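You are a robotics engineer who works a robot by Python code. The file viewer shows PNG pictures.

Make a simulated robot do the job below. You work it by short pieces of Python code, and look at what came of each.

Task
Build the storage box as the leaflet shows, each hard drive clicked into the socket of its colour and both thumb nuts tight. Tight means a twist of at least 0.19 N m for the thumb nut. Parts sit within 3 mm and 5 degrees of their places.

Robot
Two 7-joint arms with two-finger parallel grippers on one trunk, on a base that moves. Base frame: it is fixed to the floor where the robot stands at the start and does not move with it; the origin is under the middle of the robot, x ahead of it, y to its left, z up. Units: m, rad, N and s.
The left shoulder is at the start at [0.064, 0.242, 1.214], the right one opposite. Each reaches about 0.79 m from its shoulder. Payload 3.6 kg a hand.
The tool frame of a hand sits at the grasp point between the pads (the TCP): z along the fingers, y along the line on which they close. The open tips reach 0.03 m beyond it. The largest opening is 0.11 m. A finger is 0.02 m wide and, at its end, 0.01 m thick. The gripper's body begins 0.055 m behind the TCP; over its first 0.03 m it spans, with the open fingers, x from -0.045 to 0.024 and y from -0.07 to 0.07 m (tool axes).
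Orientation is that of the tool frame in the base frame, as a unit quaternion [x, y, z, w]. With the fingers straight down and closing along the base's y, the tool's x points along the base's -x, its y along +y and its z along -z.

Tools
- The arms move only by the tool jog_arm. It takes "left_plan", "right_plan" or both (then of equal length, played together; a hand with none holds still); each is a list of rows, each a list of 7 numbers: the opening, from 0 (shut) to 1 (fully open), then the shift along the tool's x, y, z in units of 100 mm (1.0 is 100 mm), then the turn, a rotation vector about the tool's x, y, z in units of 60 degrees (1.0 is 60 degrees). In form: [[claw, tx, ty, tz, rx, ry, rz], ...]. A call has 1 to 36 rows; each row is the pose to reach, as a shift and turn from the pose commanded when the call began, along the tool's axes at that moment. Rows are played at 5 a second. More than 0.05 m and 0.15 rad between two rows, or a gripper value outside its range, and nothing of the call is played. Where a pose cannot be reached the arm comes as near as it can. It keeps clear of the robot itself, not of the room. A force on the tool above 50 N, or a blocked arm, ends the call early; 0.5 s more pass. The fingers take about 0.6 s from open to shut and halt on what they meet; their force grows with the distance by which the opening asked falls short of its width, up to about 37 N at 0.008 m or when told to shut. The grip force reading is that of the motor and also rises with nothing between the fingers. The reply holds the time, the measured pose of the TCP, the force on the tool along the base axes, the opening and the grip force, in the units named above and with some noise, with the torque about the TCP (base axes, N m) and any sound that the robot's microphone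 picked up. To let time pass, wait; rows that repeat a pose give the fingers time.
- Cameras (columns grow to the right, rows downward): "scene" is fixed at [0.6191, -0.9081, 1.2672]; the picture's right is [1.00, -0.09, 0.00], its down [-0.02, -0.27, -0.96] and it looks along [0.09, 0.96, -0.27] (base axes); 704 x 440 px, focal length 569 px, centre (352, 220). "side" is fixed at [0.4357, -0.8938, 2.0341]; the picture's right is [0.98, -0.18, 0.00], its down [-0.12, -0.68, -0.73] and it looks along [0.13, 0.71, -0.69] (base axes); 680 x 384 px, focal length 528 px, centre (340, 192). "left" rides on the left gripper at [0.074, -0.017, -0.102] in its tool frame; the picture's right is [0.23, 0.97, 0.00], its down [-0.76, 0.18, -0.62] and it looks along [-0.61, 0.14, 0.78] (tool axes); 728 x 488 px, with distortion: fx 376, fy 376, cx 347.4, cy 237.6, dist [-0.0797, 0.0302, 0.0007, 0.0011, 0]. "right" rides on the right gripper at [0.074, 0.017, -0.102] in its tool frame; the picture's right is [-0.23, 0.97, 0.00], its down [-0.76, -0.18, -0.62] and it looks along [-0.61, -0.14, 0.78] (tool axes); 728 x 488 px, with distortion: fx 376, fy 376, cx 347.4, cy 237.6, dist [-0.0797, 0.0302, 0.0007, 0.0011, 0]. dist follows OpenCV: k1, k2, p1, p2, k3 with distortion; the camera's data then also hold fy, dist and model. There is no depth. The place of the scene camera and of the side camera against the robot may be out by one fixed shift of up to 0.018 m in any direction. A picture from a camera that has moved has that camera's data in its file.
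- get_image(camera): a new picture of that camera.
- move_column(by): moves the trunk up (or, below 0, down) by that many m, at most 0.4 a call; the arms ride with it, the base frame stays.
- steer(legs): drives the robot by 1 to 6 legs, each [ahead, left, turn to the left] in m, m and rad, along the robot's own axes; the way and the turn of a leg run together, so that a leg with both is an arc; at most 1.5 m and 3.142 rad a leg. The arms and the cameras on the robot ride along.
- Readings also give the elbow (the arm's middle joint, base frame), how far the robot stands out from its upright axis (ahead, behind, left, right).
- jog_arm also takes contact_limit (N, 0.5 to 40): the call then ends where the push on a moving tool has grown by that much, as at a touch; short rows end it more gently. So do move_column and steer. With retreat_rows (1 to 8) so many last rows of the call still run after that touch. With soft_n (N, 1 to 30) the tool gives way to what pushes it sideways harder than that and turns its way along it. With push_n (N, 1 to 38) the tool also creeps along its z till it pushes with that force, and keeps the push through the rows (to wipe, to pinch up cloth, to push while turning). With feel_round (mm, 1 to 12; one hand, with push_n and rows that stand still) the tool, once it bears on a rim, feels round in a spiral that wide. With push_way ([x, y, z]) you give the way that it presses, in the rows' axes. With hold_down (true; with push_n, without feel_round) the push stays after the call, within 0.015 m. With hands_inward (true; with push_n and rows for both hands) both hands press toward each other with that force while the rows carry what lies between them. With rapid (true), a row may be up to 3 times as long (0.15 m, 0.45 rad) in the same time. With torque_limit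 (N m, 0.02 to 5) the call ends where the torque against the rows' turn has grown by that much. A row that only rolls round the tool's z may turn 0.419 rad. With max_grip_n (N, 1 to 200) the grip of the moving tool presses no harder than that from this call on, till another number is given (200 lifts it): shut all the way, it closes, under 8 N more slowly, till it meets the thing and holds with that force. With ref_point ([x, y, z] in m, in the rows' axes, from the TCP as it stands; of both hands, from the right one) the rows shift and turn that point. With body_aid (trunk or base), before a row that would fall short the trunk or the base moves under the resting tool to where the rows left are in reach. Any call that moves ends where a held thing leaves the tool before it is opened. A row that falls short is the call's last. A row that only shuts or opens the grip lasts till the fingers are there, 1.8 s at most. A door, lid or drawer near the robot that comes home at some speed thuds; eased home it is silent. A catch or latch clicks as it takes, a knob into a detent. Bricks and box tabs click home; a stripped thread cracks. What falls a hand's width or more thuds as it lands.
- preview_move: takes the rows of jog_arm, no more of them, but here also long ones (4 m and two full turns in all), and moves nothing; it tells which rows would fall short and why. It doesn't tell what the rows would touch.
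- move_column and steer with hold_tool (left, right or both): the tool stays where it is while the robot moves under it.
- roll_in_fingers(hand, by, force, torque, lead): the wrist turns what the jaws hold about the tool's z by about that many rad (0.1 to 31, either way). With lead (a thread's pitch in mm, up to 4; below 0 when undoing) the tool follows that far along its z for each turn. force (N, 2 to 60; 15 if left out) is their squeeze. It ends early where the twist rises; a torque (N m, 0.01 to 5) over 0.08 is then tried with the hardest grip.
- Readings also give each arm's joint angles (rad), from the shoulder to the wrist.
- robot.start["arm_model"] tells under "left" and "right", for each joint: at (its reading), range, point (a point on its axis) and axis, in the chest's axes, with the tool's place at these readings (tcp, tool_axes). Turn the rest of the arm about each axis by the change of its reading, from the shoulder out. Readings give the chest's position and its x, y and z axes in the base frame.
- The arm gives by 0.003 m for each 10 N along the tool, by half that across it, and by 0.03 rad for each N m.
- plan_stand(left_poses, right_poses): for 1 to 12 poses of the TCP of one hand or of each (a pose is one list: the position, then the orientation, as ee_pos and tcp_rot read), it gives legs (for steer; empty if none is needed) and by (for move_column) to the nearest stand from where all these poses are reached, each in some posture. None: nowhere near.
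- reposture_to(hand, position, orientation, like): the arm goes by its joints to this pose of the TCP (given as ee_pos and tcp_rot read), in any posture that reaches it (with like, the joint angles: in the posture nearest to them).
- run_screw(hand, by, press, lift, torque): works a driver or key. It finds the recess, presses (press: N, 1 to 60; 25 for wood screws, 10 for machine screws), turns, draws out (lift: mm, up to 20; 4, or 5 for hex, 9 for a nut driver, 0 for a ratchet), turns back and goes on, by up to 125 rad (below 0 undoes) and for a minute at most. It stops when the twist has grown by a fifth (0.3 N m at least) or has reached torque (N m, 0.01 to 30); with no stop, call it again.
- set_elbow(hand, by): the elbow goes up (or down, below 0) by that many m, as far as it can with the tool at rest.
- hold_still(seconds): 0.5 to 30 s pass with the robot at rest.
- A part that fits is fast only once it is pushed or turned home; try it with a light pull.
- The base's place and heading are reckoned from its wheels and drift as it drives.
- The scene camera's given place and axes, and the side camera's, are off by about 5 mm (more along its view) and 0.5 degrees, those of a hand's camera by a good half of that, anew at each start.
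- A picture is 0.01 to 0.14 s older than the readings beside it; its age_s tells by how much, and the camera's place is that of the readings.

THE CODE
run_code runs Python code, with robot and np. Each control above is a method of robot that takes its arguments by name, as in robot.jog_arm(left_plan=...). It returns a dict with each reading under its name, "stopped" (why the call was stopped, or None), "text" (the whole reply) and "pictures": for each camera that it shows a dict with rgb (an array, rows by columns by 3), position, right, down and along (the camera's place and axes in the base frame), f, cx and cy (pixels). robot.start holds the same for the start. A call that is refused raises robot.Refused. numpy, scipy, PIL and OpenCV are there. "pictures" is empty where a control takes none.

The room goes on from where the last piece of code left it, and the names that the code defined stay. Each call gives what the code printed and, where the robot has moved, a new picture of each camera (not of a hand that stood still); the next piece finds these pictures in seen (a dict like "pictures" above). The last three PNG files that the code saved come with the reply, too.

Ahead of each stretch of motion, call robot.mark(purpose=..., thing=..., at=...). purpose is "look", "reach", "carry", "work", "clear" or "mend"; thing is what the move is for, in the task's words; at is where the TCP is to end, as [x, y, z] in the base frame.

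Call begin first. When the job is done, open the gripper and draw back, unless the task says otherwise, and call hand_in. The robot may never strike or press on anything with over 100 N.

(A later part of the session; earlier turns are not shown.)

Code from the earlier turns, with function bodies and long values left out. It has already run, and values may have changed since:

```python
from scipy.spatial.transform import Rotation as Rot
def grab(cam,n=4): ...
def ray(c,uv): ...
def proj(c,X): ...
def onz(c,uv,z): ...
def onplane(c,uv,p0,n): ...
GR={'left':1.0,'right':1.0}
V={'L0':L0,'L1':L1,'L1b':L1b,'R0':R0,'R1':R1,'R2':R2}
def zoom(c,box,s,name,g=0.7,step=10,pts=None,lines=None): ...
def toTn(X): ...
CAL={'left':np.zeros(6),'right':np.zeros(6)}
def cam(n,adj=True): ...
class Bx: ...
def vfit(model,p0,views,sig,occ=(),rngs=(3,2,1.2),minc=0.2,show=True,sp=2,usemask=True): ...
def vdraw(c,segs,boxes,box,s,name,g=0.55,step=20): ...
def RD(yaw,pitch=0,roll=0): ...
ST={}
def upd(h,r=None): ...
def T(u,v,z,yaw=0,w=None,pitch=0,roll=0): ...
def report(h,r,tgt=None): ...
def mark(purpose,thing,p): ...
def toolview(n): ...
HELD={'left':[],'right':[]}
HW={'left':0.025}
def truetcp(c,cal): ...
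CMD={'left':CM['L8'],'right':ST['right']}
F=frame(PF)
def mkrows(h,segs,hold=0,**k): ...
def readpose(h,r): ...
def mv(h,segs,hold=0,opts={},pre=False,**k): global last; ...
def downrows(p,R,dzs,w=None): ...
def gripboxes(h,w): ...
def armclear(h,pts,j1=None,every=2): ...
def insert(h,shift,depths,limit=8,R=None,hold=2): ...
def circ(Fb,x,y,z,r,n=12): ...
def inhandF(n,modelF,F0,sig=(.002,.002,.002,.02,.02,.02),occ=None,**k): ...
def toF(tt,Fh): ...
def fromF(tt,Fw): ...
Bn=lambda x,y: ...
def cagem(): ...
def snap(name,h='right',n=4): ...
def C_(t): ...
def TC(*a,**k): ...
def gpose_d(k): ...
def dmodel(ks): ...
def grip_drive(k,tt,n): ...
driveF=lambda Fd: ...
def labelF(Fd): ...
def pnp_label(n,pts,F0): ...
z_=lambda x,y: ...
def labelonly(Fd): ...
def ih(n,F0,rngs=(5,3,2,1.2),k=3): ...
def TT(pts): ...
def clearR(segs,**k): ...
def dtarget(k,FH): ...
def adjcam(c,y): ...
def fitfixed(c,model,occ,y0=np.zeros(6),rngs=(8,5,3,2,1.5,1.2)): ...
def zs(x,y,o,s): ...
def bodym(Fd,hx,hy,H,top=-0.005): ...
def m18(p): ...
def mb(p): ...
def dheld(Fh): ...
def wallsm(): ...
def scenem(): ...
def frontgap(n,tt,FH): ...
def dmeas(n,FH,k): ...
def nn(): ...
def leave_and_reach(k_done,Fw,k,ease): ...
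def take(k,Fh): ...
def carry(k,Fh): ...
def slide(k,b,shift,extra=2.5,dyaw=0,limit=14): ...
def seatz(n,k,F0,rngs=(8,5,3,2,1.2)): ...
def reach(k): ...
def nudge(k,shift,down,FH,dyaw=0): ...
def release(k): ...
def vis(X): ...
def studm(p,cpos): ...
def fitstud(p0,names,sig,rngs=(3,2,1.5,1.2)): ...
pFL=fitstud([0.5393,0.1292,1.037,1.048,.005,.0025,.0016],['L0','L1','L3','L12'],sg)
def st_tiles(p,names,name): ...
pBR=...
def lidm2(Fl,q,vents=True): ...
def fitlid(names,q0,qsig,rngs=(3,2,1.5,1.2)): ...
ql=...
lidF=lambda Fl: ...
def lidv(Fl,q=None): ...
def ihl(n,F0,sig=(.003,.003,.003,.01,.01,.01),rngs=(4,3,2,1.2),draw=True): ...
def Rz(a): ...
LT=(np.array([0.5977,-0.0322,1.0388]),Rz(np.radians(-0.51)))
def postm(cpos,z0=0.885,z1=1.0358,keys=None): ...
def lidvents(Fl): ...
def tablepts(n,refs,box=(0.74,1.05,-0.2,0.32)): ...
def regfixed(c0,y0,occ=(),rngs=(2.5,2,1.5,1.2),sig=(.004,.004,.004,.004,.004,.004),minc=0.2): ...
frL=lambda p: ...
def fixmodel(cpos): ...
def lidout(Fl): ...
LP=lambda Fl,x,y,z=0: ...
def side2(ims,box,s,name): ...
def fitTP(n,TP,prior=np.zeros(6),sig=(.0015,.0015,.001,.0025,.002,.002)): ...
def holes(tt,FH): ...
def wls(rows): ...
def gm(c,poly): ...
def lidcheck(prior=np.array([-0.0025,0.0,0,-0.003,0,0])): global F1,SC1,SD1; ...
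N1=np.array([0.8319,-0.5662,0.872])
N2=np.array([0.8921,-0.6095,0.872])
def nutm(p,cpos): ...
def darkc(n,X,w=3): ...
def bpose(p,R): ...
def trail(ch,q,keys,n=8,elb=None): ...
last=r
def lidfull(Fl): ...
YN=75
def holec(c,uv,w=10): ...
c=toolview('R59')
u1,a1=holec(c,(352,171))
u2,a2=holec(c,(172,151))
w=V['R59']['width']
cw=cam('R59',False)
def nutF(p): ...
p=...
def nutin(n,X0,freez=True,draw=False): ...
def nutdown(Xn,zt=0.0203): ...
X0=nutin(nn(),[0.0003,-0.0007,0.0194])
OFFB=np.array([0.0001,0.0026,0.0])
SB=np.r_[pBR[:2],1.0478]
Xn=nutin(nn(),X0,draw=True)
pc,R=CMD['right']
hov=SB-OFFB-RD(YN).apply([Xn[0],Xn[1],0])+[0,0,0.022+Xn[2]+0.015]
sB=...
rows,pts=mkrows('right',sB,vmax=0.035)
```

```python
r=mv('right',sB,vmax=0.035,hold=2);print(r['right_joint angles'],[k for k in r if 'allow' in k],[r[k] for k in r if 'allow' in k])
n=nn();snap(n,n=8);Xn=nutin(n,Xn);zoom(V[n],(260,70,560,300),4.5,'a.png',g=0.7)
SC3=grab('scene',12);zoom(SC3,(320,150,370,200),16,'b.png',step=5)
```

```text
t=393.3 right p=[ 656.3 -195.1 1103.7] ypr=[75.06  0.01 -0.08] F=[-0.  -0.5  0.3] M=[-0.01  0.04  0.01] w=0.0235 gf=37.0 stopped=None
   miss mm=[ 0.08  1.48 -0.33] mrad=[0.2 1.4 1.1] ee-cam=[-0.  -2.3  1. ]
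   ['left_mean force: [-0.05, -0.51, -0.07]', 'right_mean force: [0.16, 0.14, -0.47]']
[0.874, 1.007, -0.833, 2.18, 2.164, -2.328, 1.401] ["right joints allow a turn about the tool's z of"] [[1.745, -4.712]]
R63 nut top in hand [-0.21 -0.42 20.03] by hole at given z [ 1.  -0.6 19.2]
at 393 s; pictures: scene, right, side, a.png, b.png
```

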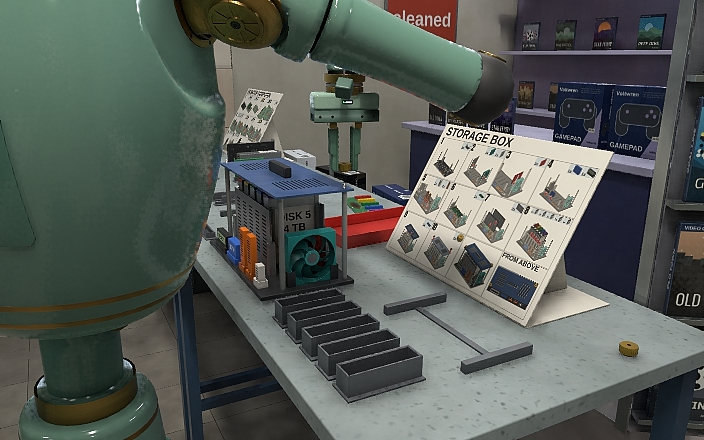

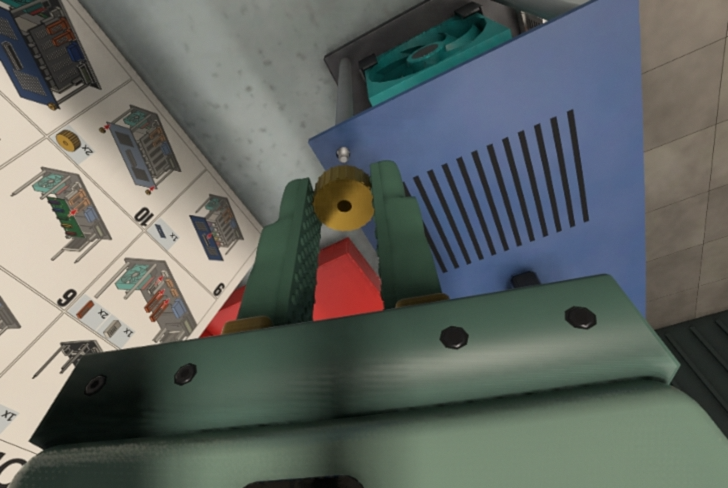

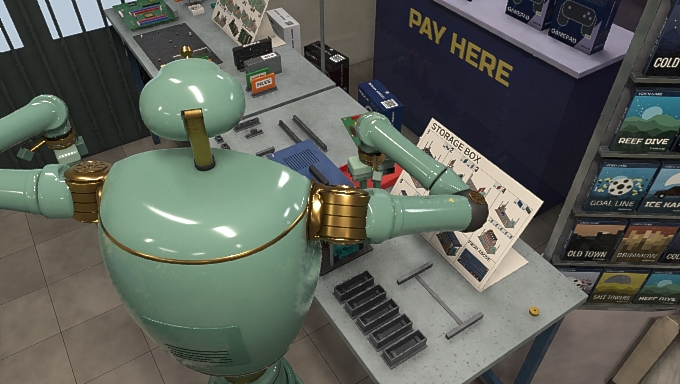

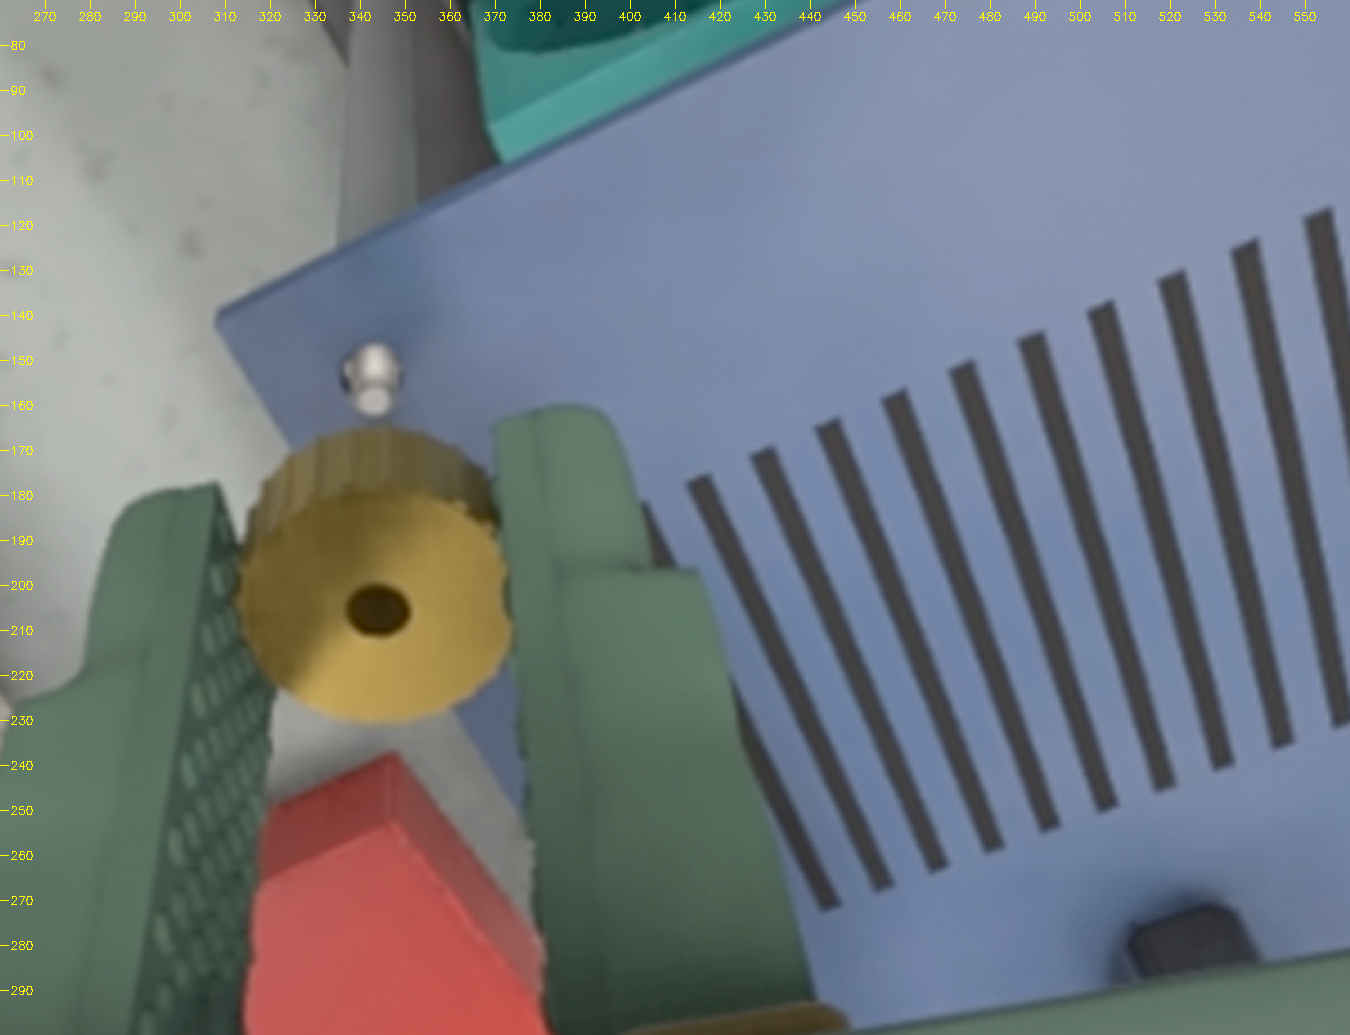

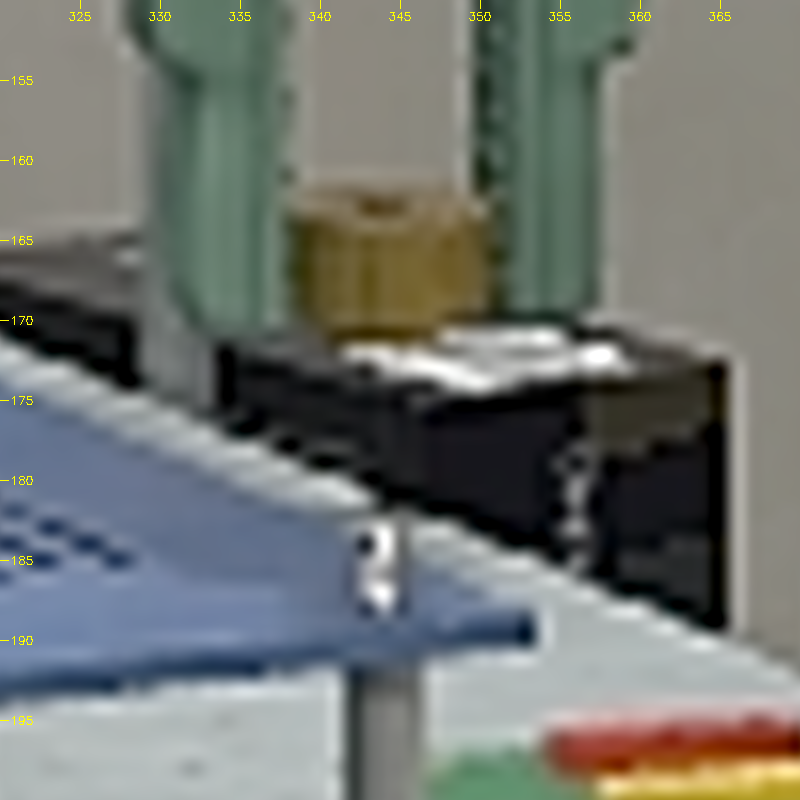

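```python
def lidonly(Fl):
    S,B=lidfull(Fl);return S[34:],B
def lidtool(n,F0=None,rngs=(5,3,2,1.5,1.2),sig=(.003,.003,.002,.003,.003,.006),draw=True):
    if F0 is None: F0=fromF(truetcp(cam(n,False),CAL['right']),LT)
    f=inhandF(n,lidfull,F0,sig=sig,occ=HELD['right'],rngs=rngs,show=True)
    if draw: vdraw(toolview(n),lidfull(f)[0],HELD['right'],(100,0,660,320),2.4,'a.png',g=0.7)
    return f
Xn=np.array([0.0004,-0.0003,0.0192]);n='R63'
F0=fromF(truetcp(cam(n,False),CAL['right']),LT);c=toolview(n)
d=onz(c,(308,141.5),F0[0][2])-LP(F0,ql[0],-ql[1]);print(d*1e3);F0=(F0[0]+d*[1,1,0],F0[1])
f=lidtool(n,F0,rngs=(3,2,1.5,1.2))
H=LP(f,.0602,-.1612);print('hole in tool',H*1e3,proj(c,H))
tip=onplane(c,(343.2,159.2),LP(f,0,0,0.009),f[1][:,2]);print('tip',tip*1e3,'tip in lid',f[1].T@(tip-f[0])*1e3,'lid normal in tool',f[1][:,2])
Ft=(tip,f[1]);vdraw(c,circ(Ft,0,0,0,.0015)+circ(Ft,0,0,-.009,.0024)+circ(f,.0602,-.1612,0,.0032),[],(325,135,365,175),20,'b.png',g=0.8,step=5)
```

```text
[1.2582 1.0576 0.1369]
fit [-0.58 -1.42 -1.78 -0.23 -8.37  6.75] 
  sd [0.03 0.05 0.13 0.96 0.95 0.44] n 776 mad px 0.31
hole in tool [ 0.9293 -1.1369 62.9829] [342.3624 154.1657]
tip [ 2.633  -0.2641 53.9981] tip in lid [  58.9693 -162.5693    9.    ] lid normal in tool [ 0.0085  0.0012 -1.    ]
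at 393 s; pictures: a.png, b.png
```

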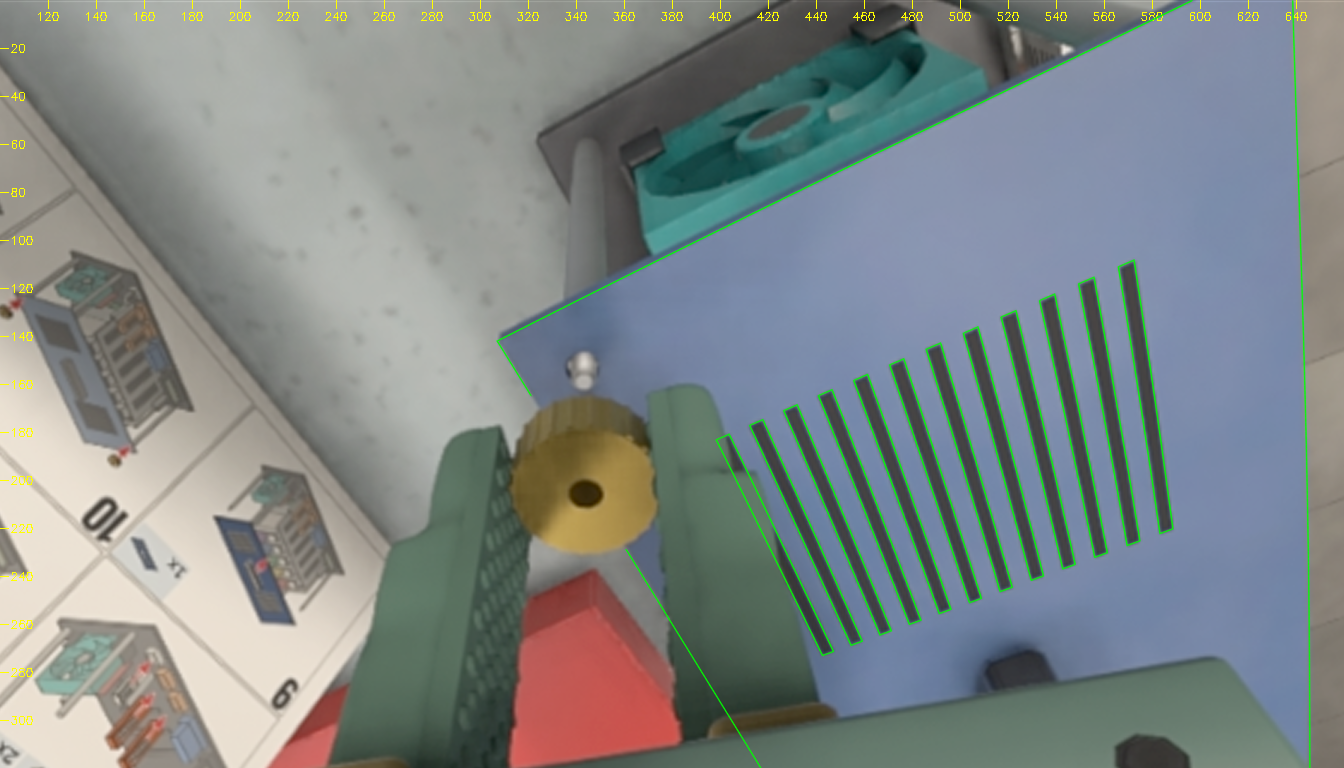

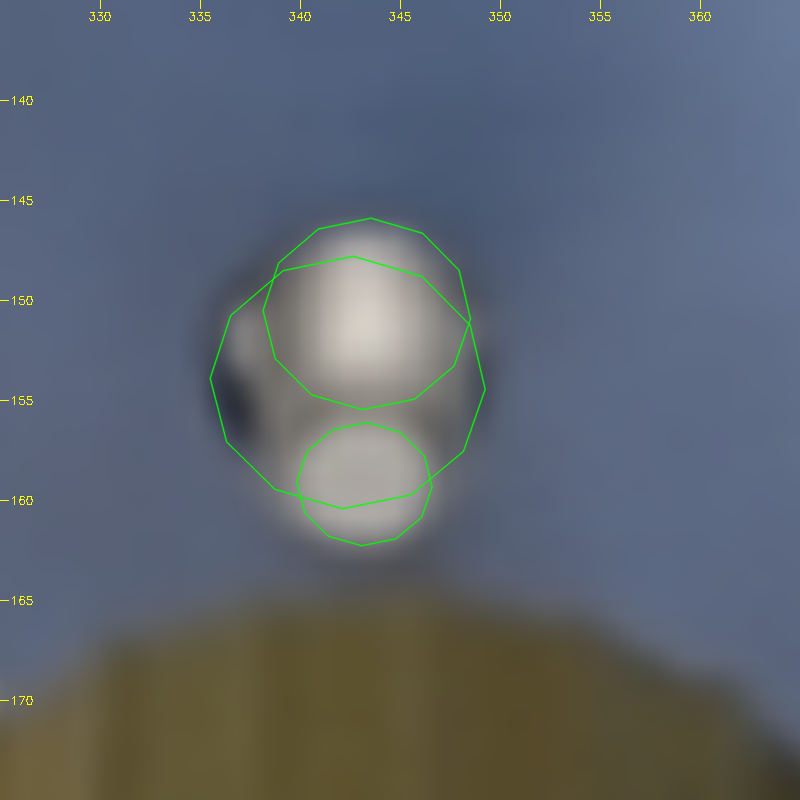

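```python
tipT=np.array([0.0022,-0.0002,0.0549]);TIPL=f[1].T@(tipT-f[0]);f63=f
pc,R=CMD['right'];d=R.apply([tipT[0]-Xn[0],tipT[1]-Xn[1],0]);dz=0.0175
r=mv('right',[([(pc+d*.7+[0,0,-.25*dz],R,None),(pc+d+[0,0,-.6*dz],R,None),(pc+d+[0,0,-.85*dz],R,None),(pc+d+[0,0,-dz],R,None)],dict(raw=True))],hold=1,opts=dict(contact_limit=3))
n=nn();snap(n,n=8);f=lidtool(n,(f63[0]-[0.0018,0.0001,dz],f63[1]),rngs=(4,3,2,1.5,1.2),sig=(.002,.002,.002,.002,.002,.005))
print('stud tip in tool',(f[0]+f[1]@TIPL)*1e3,'nut',Xn*1e3);nutin(n,Xn)
SC3=grab('scene',12);zoom(SC3,(320,155,370,200),16,'b.png',step=5)
```

```text
t=394.6 right p=[ 656.5 -197.4 1087.1] ypr=[74.96  0.1  -0.13] F=[0.  0.1 0.5] M=[ 0.01 -0.01  0.02] w=0.0235 gf=37.2 stopped=None
   miss mm=[0.82 0.86 0.63] mrad=[-1.2  2.6 -0.7] ee-cam=[ 0.  -0.9 -1.3]
fit [ 0.51  0.55  0.64  0.98 -0.31  0.21] 
  sd [0.04 0.05 0.1  0.87 0.75 0.42] n 764 mad px 0.29
stud tip in tool [ 0.9299  0.2857 37.9885] nut [ 0.4 -0.3 19.2]
R64 nut top in hand [-0.28 -0.42 20.17] by hole at given z [ 1.02 -0.6  19.2 ]
at 395 s; pictures: scene, right, side, a.png, b.png
```

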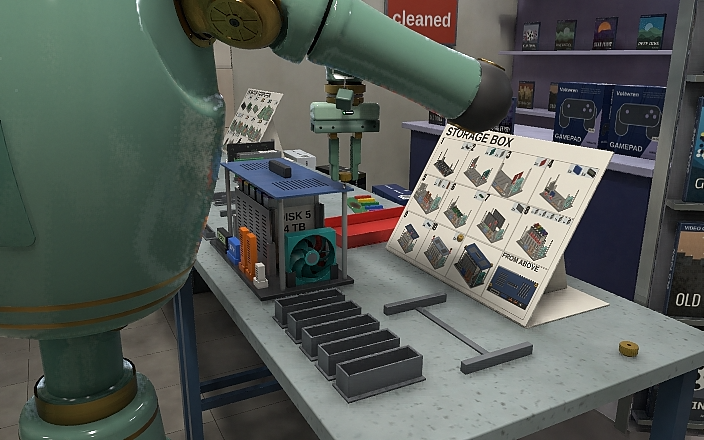

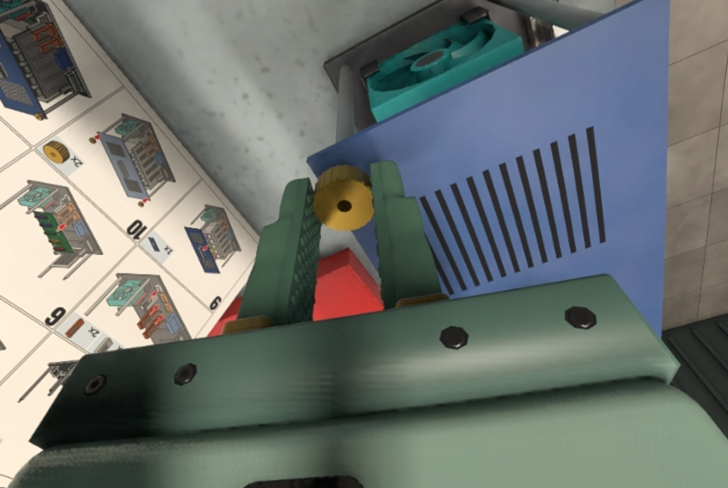

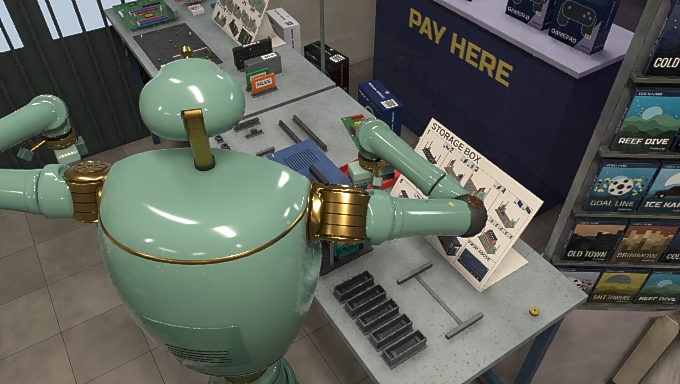

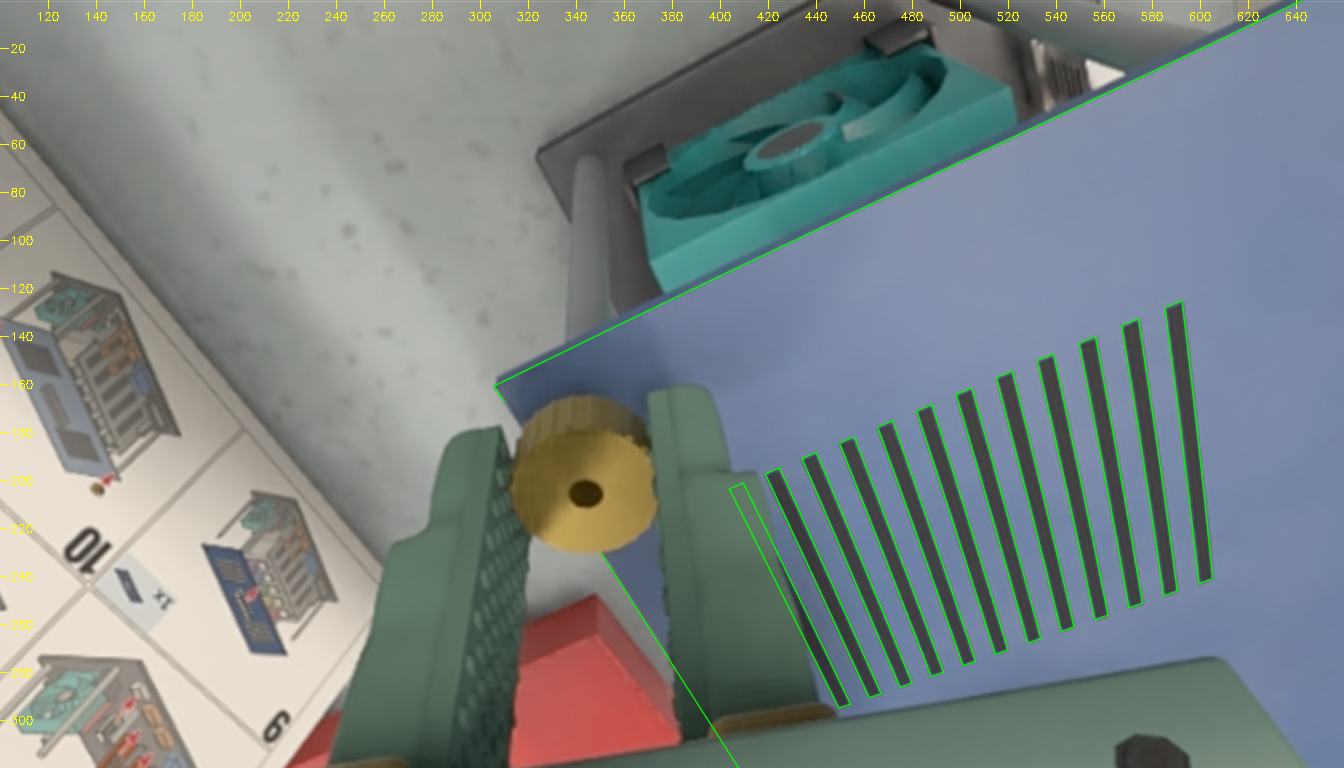

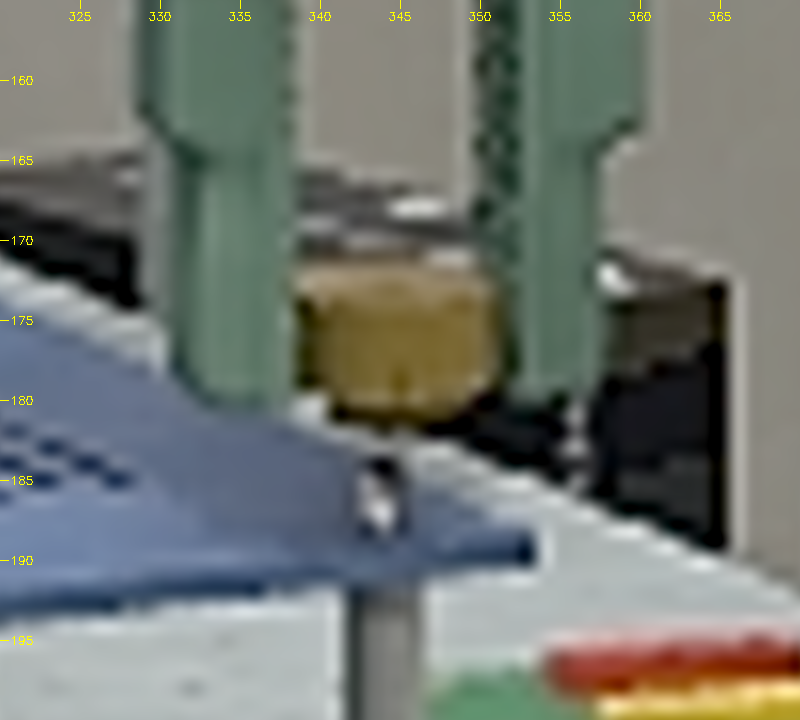

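```python
pc,R=CMD['right'];d=R.apply([0.0005,0.0008,0]);f64=f
r=insert('right',F[1][:2,:2].T@d[:2],[0.8,2.2,3.6,5,6.5,8,9.5,11,12.5],limit=3,hold=2)
n=nn();snap(n,n=8);dz=(pc[2]-CMD['right'][0][2]);f=lidtool(n,(f64[0]-[0.0005,0.0008,dz],f64[1]),rngs=(4,3,2,1.5,1.2),sig=(.002,.002,.002,.002,.002,.005),draw=False)
print('stud tip in tool',(f[0]+f[1]@TIPL)*1e3,'nut',Xn*1e3);nutin(n,Xn,draw=True)
SC3=grab('scene',12);zoom(SC3,(320,155,370,200),16,'b.png',step=5)
```

```text
t=396.2 right p=[ 654.7 -196.5 1083.5] ypr=[75.07  0.11 -0.18] F=[ 0.1 -0.   0.1] M=[0.02 0.01 0.01] w=0.0235 gf=37.3 stopped=stopped in row 6 (right hand): the force on the tool changed by as much as was asked; the commanded pose now lies on the row's line, as far along as the tool got
   miss mm=[-0.07  2.1   9.51] mrad=[-1.   3.5  1.2] ee-cam=[1.5 0.3 0.4]
   ["stopped in row 6 (right hand): the force on the tool changed by as much as was asked; the commanded pose now lies on the row's line, as far along as the tool got"]
went down 2.8 mm
fit [ 0.51 -0.23 -0.81 -0.38  0.36  0.45] 
  sd [0.03 0.05 0.09 0.74 0.72 0.42] n 756 mad px 0.27
stud tip in tool [ 0.978  -0.6803 34.4076] nut [ 0.4 -0.3 19.2]
R65 nut top in hand [-0.1  -0.36 19.84] by hole at given z [ 1.02 -0.63 19.2 ]
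at 396 s; pictures: scene, right, side, a.png, b.png
```

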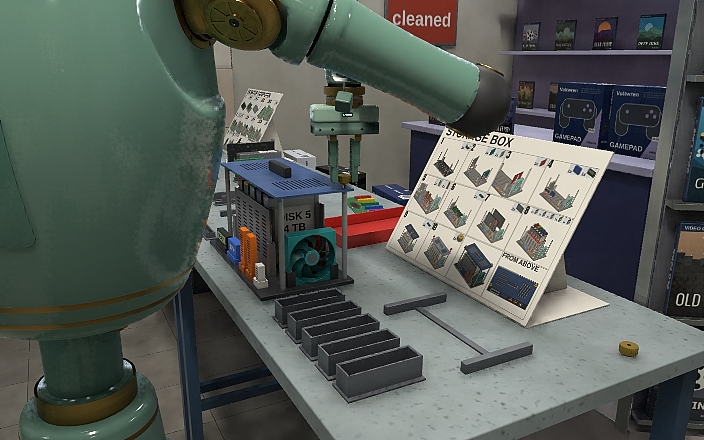

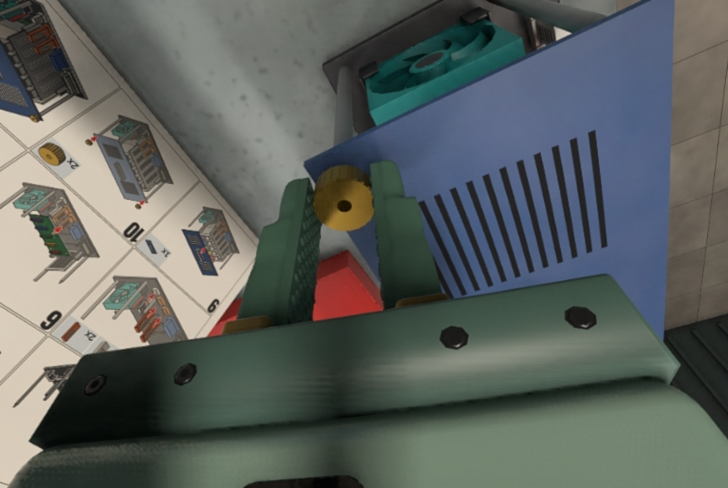

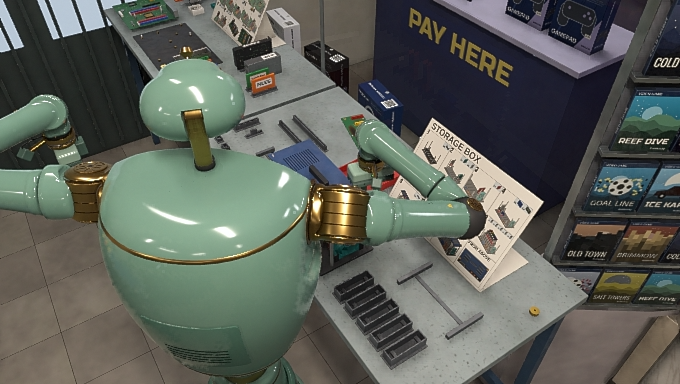

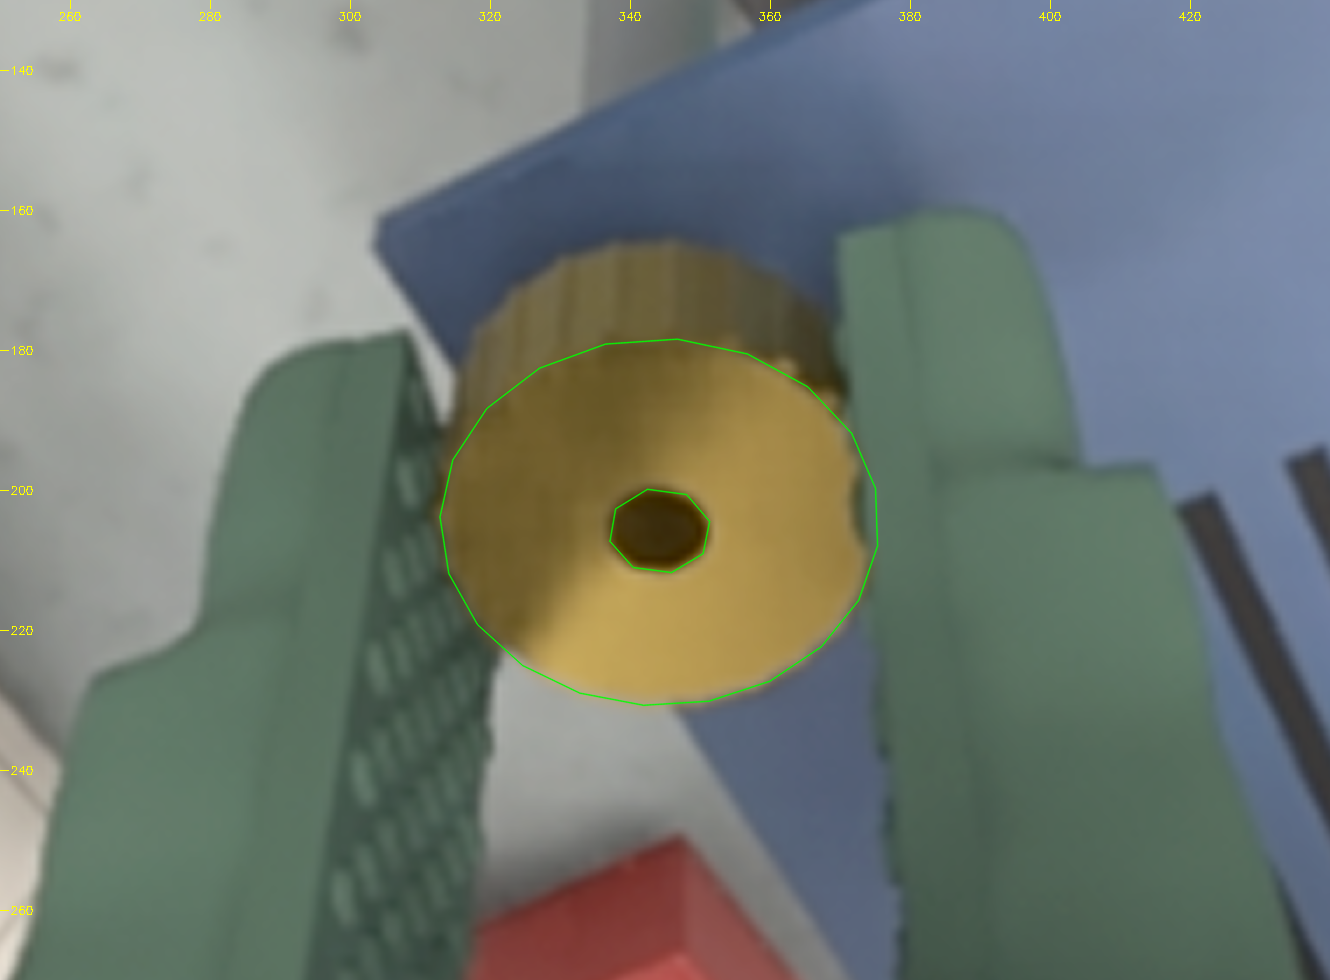

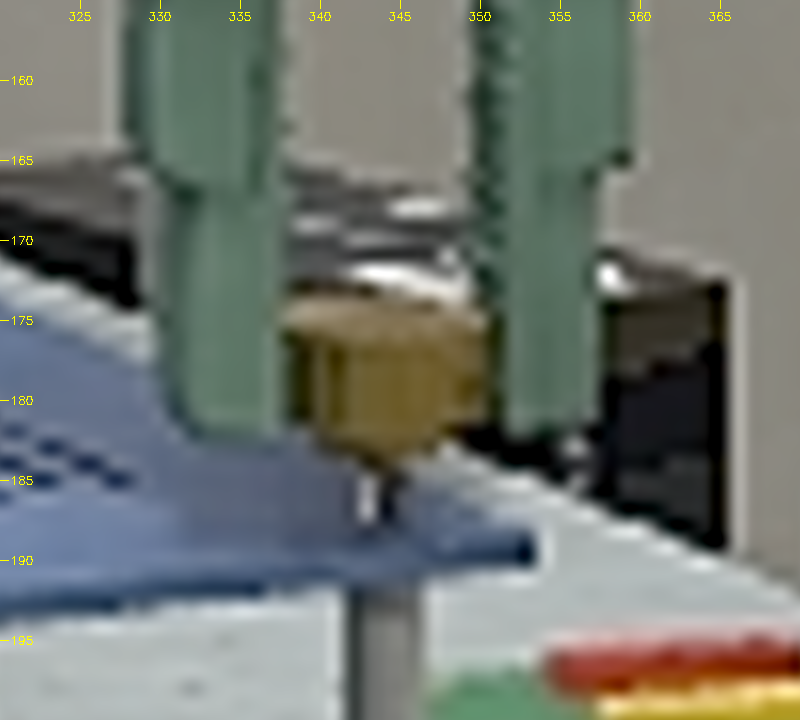

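```python
def twist(angle,shift=(0,0),step=0.35,hold=1,pre=0,**opts):
    global last
    h='right';n_=int(np.ceil(abs(angle)/step));g=GR[h];sx,sy=shift[0]*10,shift[1]*10
    rows=[[g,sx,sy,0,0,0,0]]*pre+[[g,sx,sy,0,0,0,angle*(i+1)/n_/(np.pi/3)] for i in range(n_)];rows+=[rows[-1]]*hold
    z0=ST[h][0][2];r=robot.jog_arm(right_plan=rows,**opts);last=r;upd(h,r);report(h,r);CMD[h]=readpose(h,r)
    print('  dz %.2f'%((ST[h][0][2]-z0)*1e3),r["right joints allow a turn about the tool's z of"],[l for l in r['text'].split('\n')[19:]]);return r
def lidgap(name=None):
    n=nn();snap(n,n=8);F0=fromF(truetcp(cam(n,False),CAL['right']),LTb);c=toolview(n)
    return n,F0
# lid pose consistent with this stand's readings at the stud
LTb=toF(truetcp(cam('R65',False),CAL['right']),f);LTb=(LTb[0],Rz(Rot.from_matrix(LTb[1]).as_rotvec()[2]));f65=f
mark('work','thumb nut',CMD['right'][0]-[0,0,0.009])
r=twist(-2.0,(0.0005,-0.0002),pre=2,push_n=3)
SC3=grab('scene',12);zoom(SC3,(320,155,370,200),16,'b.png',step=5);nutin(nn(),Xn,draw=True)
```

```text
t=398.4 right p=[ 653.9 -199.1 1077.3] ypr=[-170.77   -0.1    -0.11] F=[-1.4 -1.6  0.8] M=[-0.01  0.03 -0.37] w=0.0239 gf=36.7 stopped=None
  dz -6.22 [3.665, -2.618] ['robot x, y, heading: [0.3092, -0.1858, 1.257]', 'stands out: [0.428, 0.327, 0.616, 0.55]', 'chest position: [0.3134, -0.1667, 1.3341]', 'chest axes: [[0.3082, 0.9501, -0.0479], [-0.9512, 0.3085, -0.0001], [0.0147, 0.0456, 0.9989]]']
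R66 nut top in hand [-0.22 -0.5  19.69] by hole at given z [ 1.69  0.04 19.2 ]
at 398 s; pictures: scene, right, side, b.png, a.png
```

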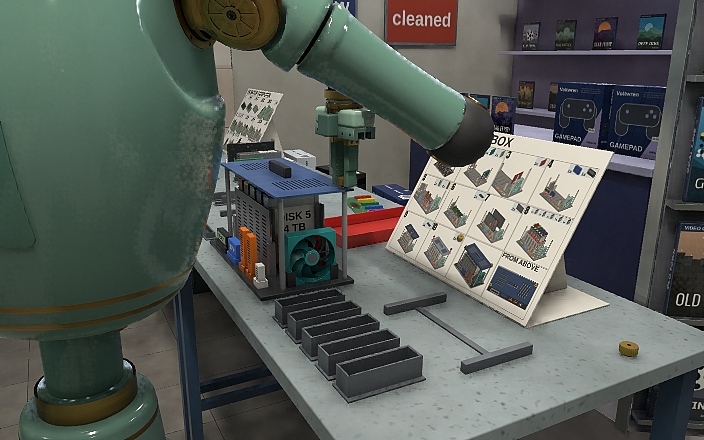

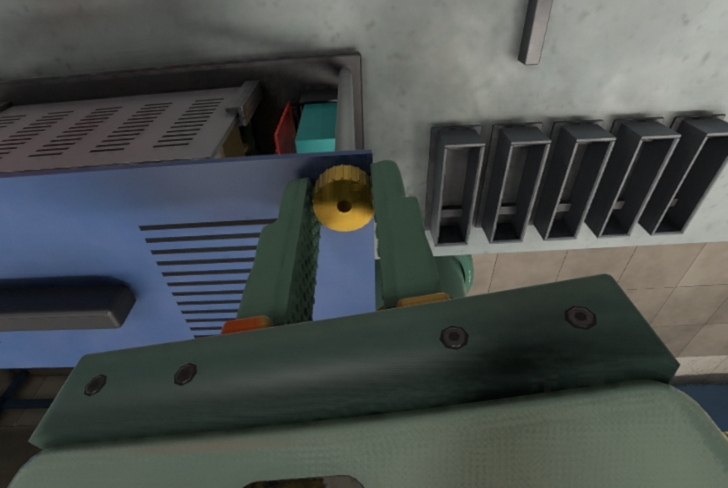

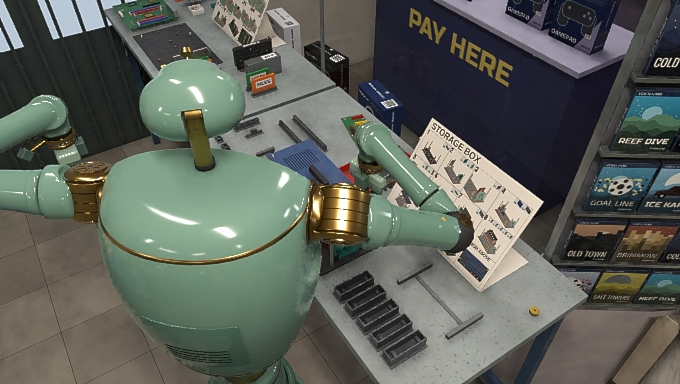

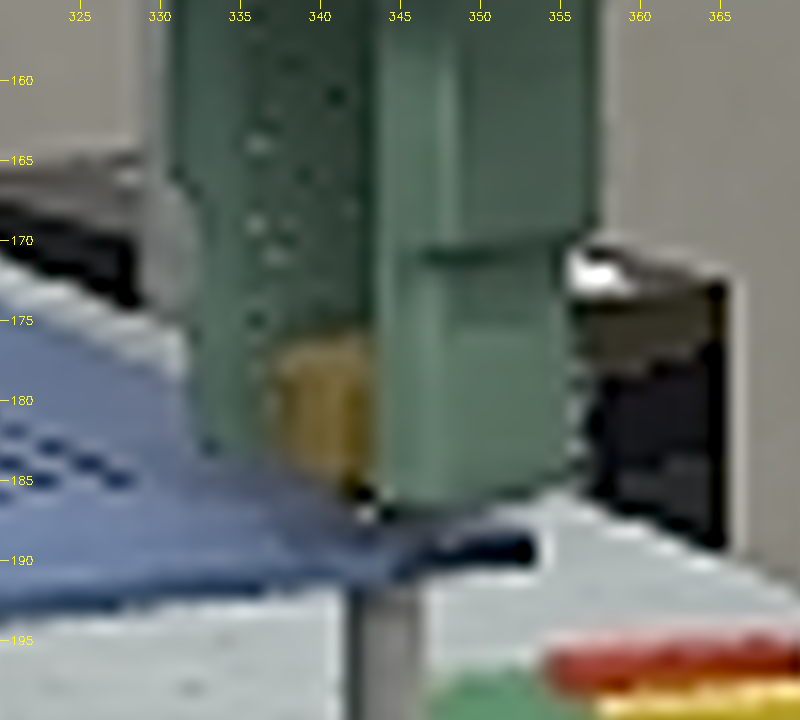

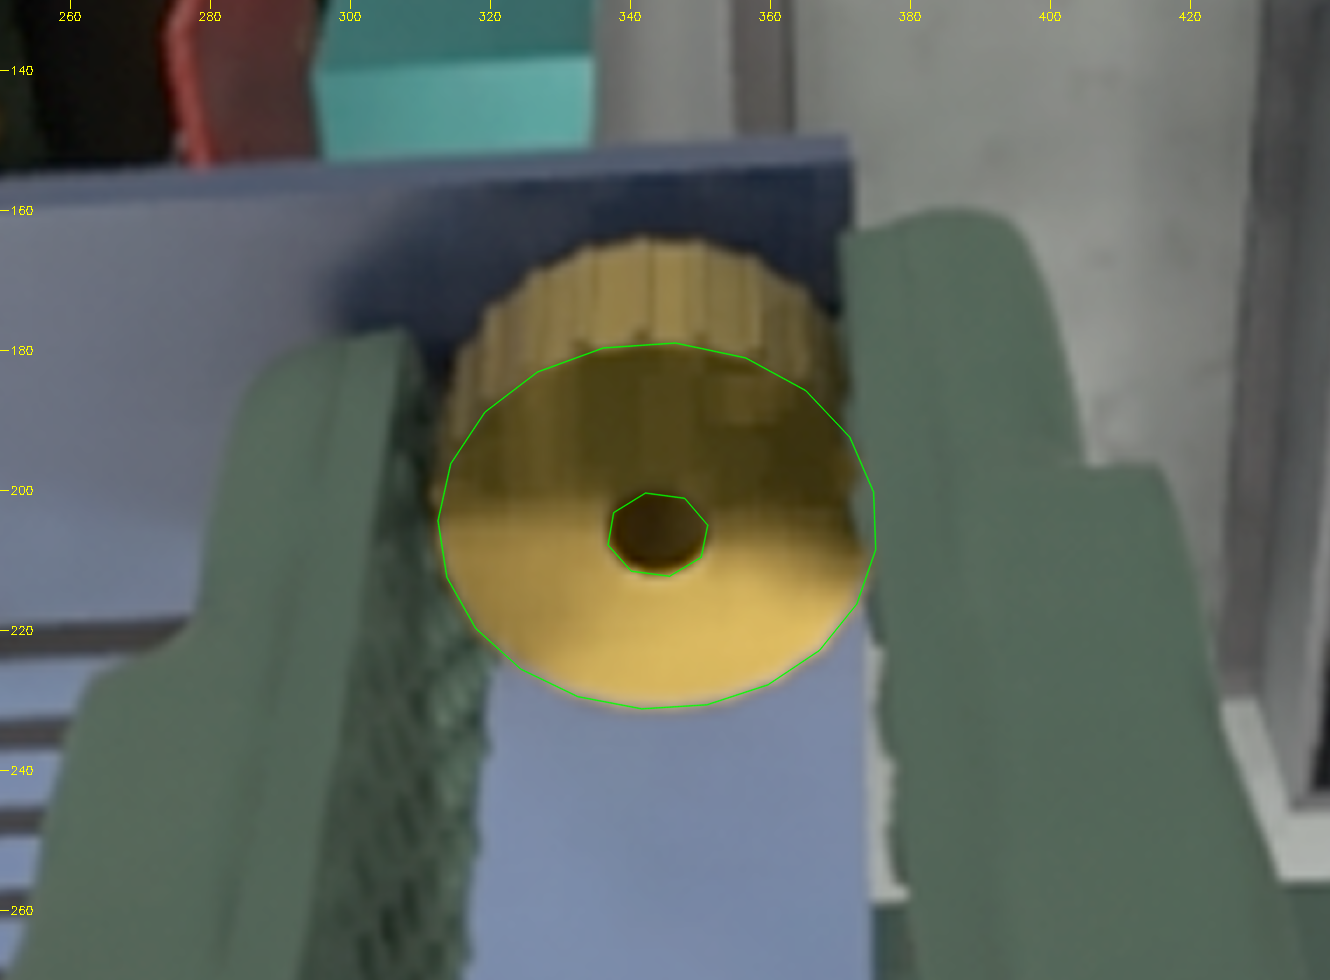

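```python
print('heard' in last['text'], last['right_joint angles'],toTn(last['right_elbow']))
def lidz(n,LTx=None,draw=True):
    F0=fromF(truetcp(cam(n,False),CAL['right']),LTb if LTx is None else LTx)
    f=inhandF(n,lidfull,F0,sig=(.003,.003,.002,.002,.002,.006),occ=HELD['right'],rngs=(5,3,2,1.5,1.2),show=True)
    if draw: vdraw(toolview(n),lidfull(f)[0],HELD['right'],(0,60,560,380),2.4,'a.png',g=0.7)
    return f
f=lidz('R66');print('stud base in tool',(f[0]+f[1]@(TIPL*[1,1,0]))*1e3,'before',(f65[0]+f65[1]@(TIPL*[1,1,0]))*1e3)
print(truetcp(cam('R66',False),CAL['right'])[0],truetcp(cam('R65',False),CAL['right'])[0])
```

```text
False [0.621, 0.883, -0.588, 2.175, 2.18, -2.569, -0.503] [ 0.6804 -0.4695  1.1717]
fit [-1.14  1.02  1.84 -1.86  1.12 -1.22] 
  sd [0.12 0.06 0.15 1.14 1.51 0.88] n 441 mad px 0.28
stud base in tool [ 0.37   -0.4515 36.6976] before [ 0.9094 -0.6953 42.5018]
[ 0.6524 -0.1979  1.076 ] [ 0.6532 -0.1953  1.0822]
at 398 s; pictures: a.png
```

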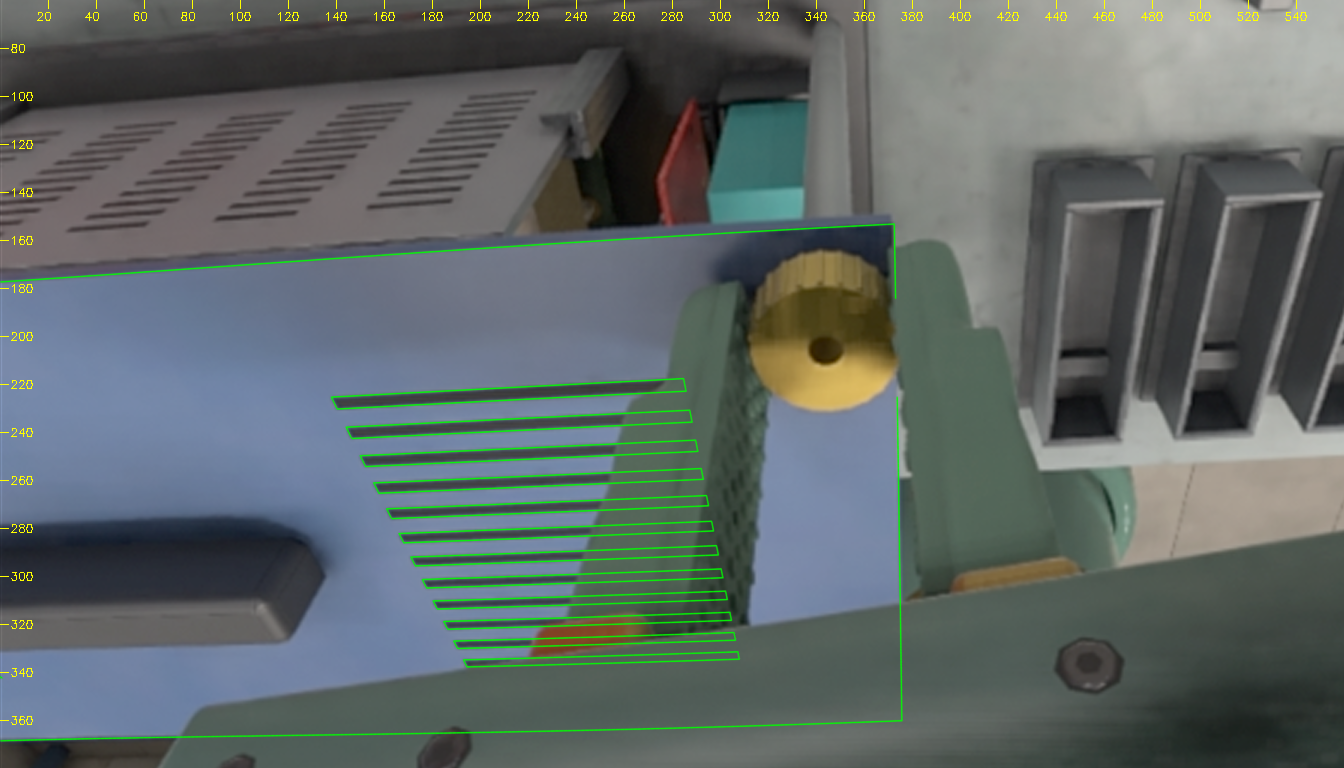

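```python
r=twist(3.5,step=0.35,hold=2,push_n=3)
n=nn();snap(n,n=8);nutin(n,Xn);f=lidz(n);print('stud base in tool',(f[0]+f[1]@(TIPL*[1,1,0]))*1e3)
SC3=grab('scene',12);zoom(SC3,(320,155,370,200),16,'b.png',step=5);zoom(V[n],(280,140,410,250),9,'c.png')
```

```text
t=401.2 right p=[ 656.7 -199.  1078.2] ypr=[-11.25  -0.31  -0.05] F=[ 2.6 -3.2  1.7] M=[-0.01  0.    0.04] w=0.0239 gf=36.8 stopped=None
   ['left_mean force: [0.25, -0.31, -0.18]', 'right_mean force: [2.84, -0.94, 3.21]']
  dz 0.89 [0.349, -6.109] ["right joints allow a turn about the tool's z of: [0.349, -6.109]", 'trunk travel left (down, up): [-0.448, 0.315]', 'robot x, y, heading: [0.3092, -0.1859, 1.257]', 'stands out: [0.421, 0.327, 0.615, 0.577]', 'chest position: [0.3138, -0.1667, 1.3341]', 'chest axes: [[0.3082, 0.9501, -0.0479], [-0.9512, 0.3086, 0.0002], [0.015, 0.0455, 0.9989]]']
R67 nut top in hand [-0.07 -0.53 19.76] by hole at given z [ 0.21 -0.36 19.2 ]
fit [-1.35 -1.42 -0.78 -4.36 11.92 -3.84] 
  sd [0.08 0.06 0.19 1.43 1.48 0.8 ] n 387 mad px 0.21
stud base in tool [ 0.3044 -0.027  36.9993]
at 401 s; pictures: scene, right, side, a.png, b.png, c.png
```

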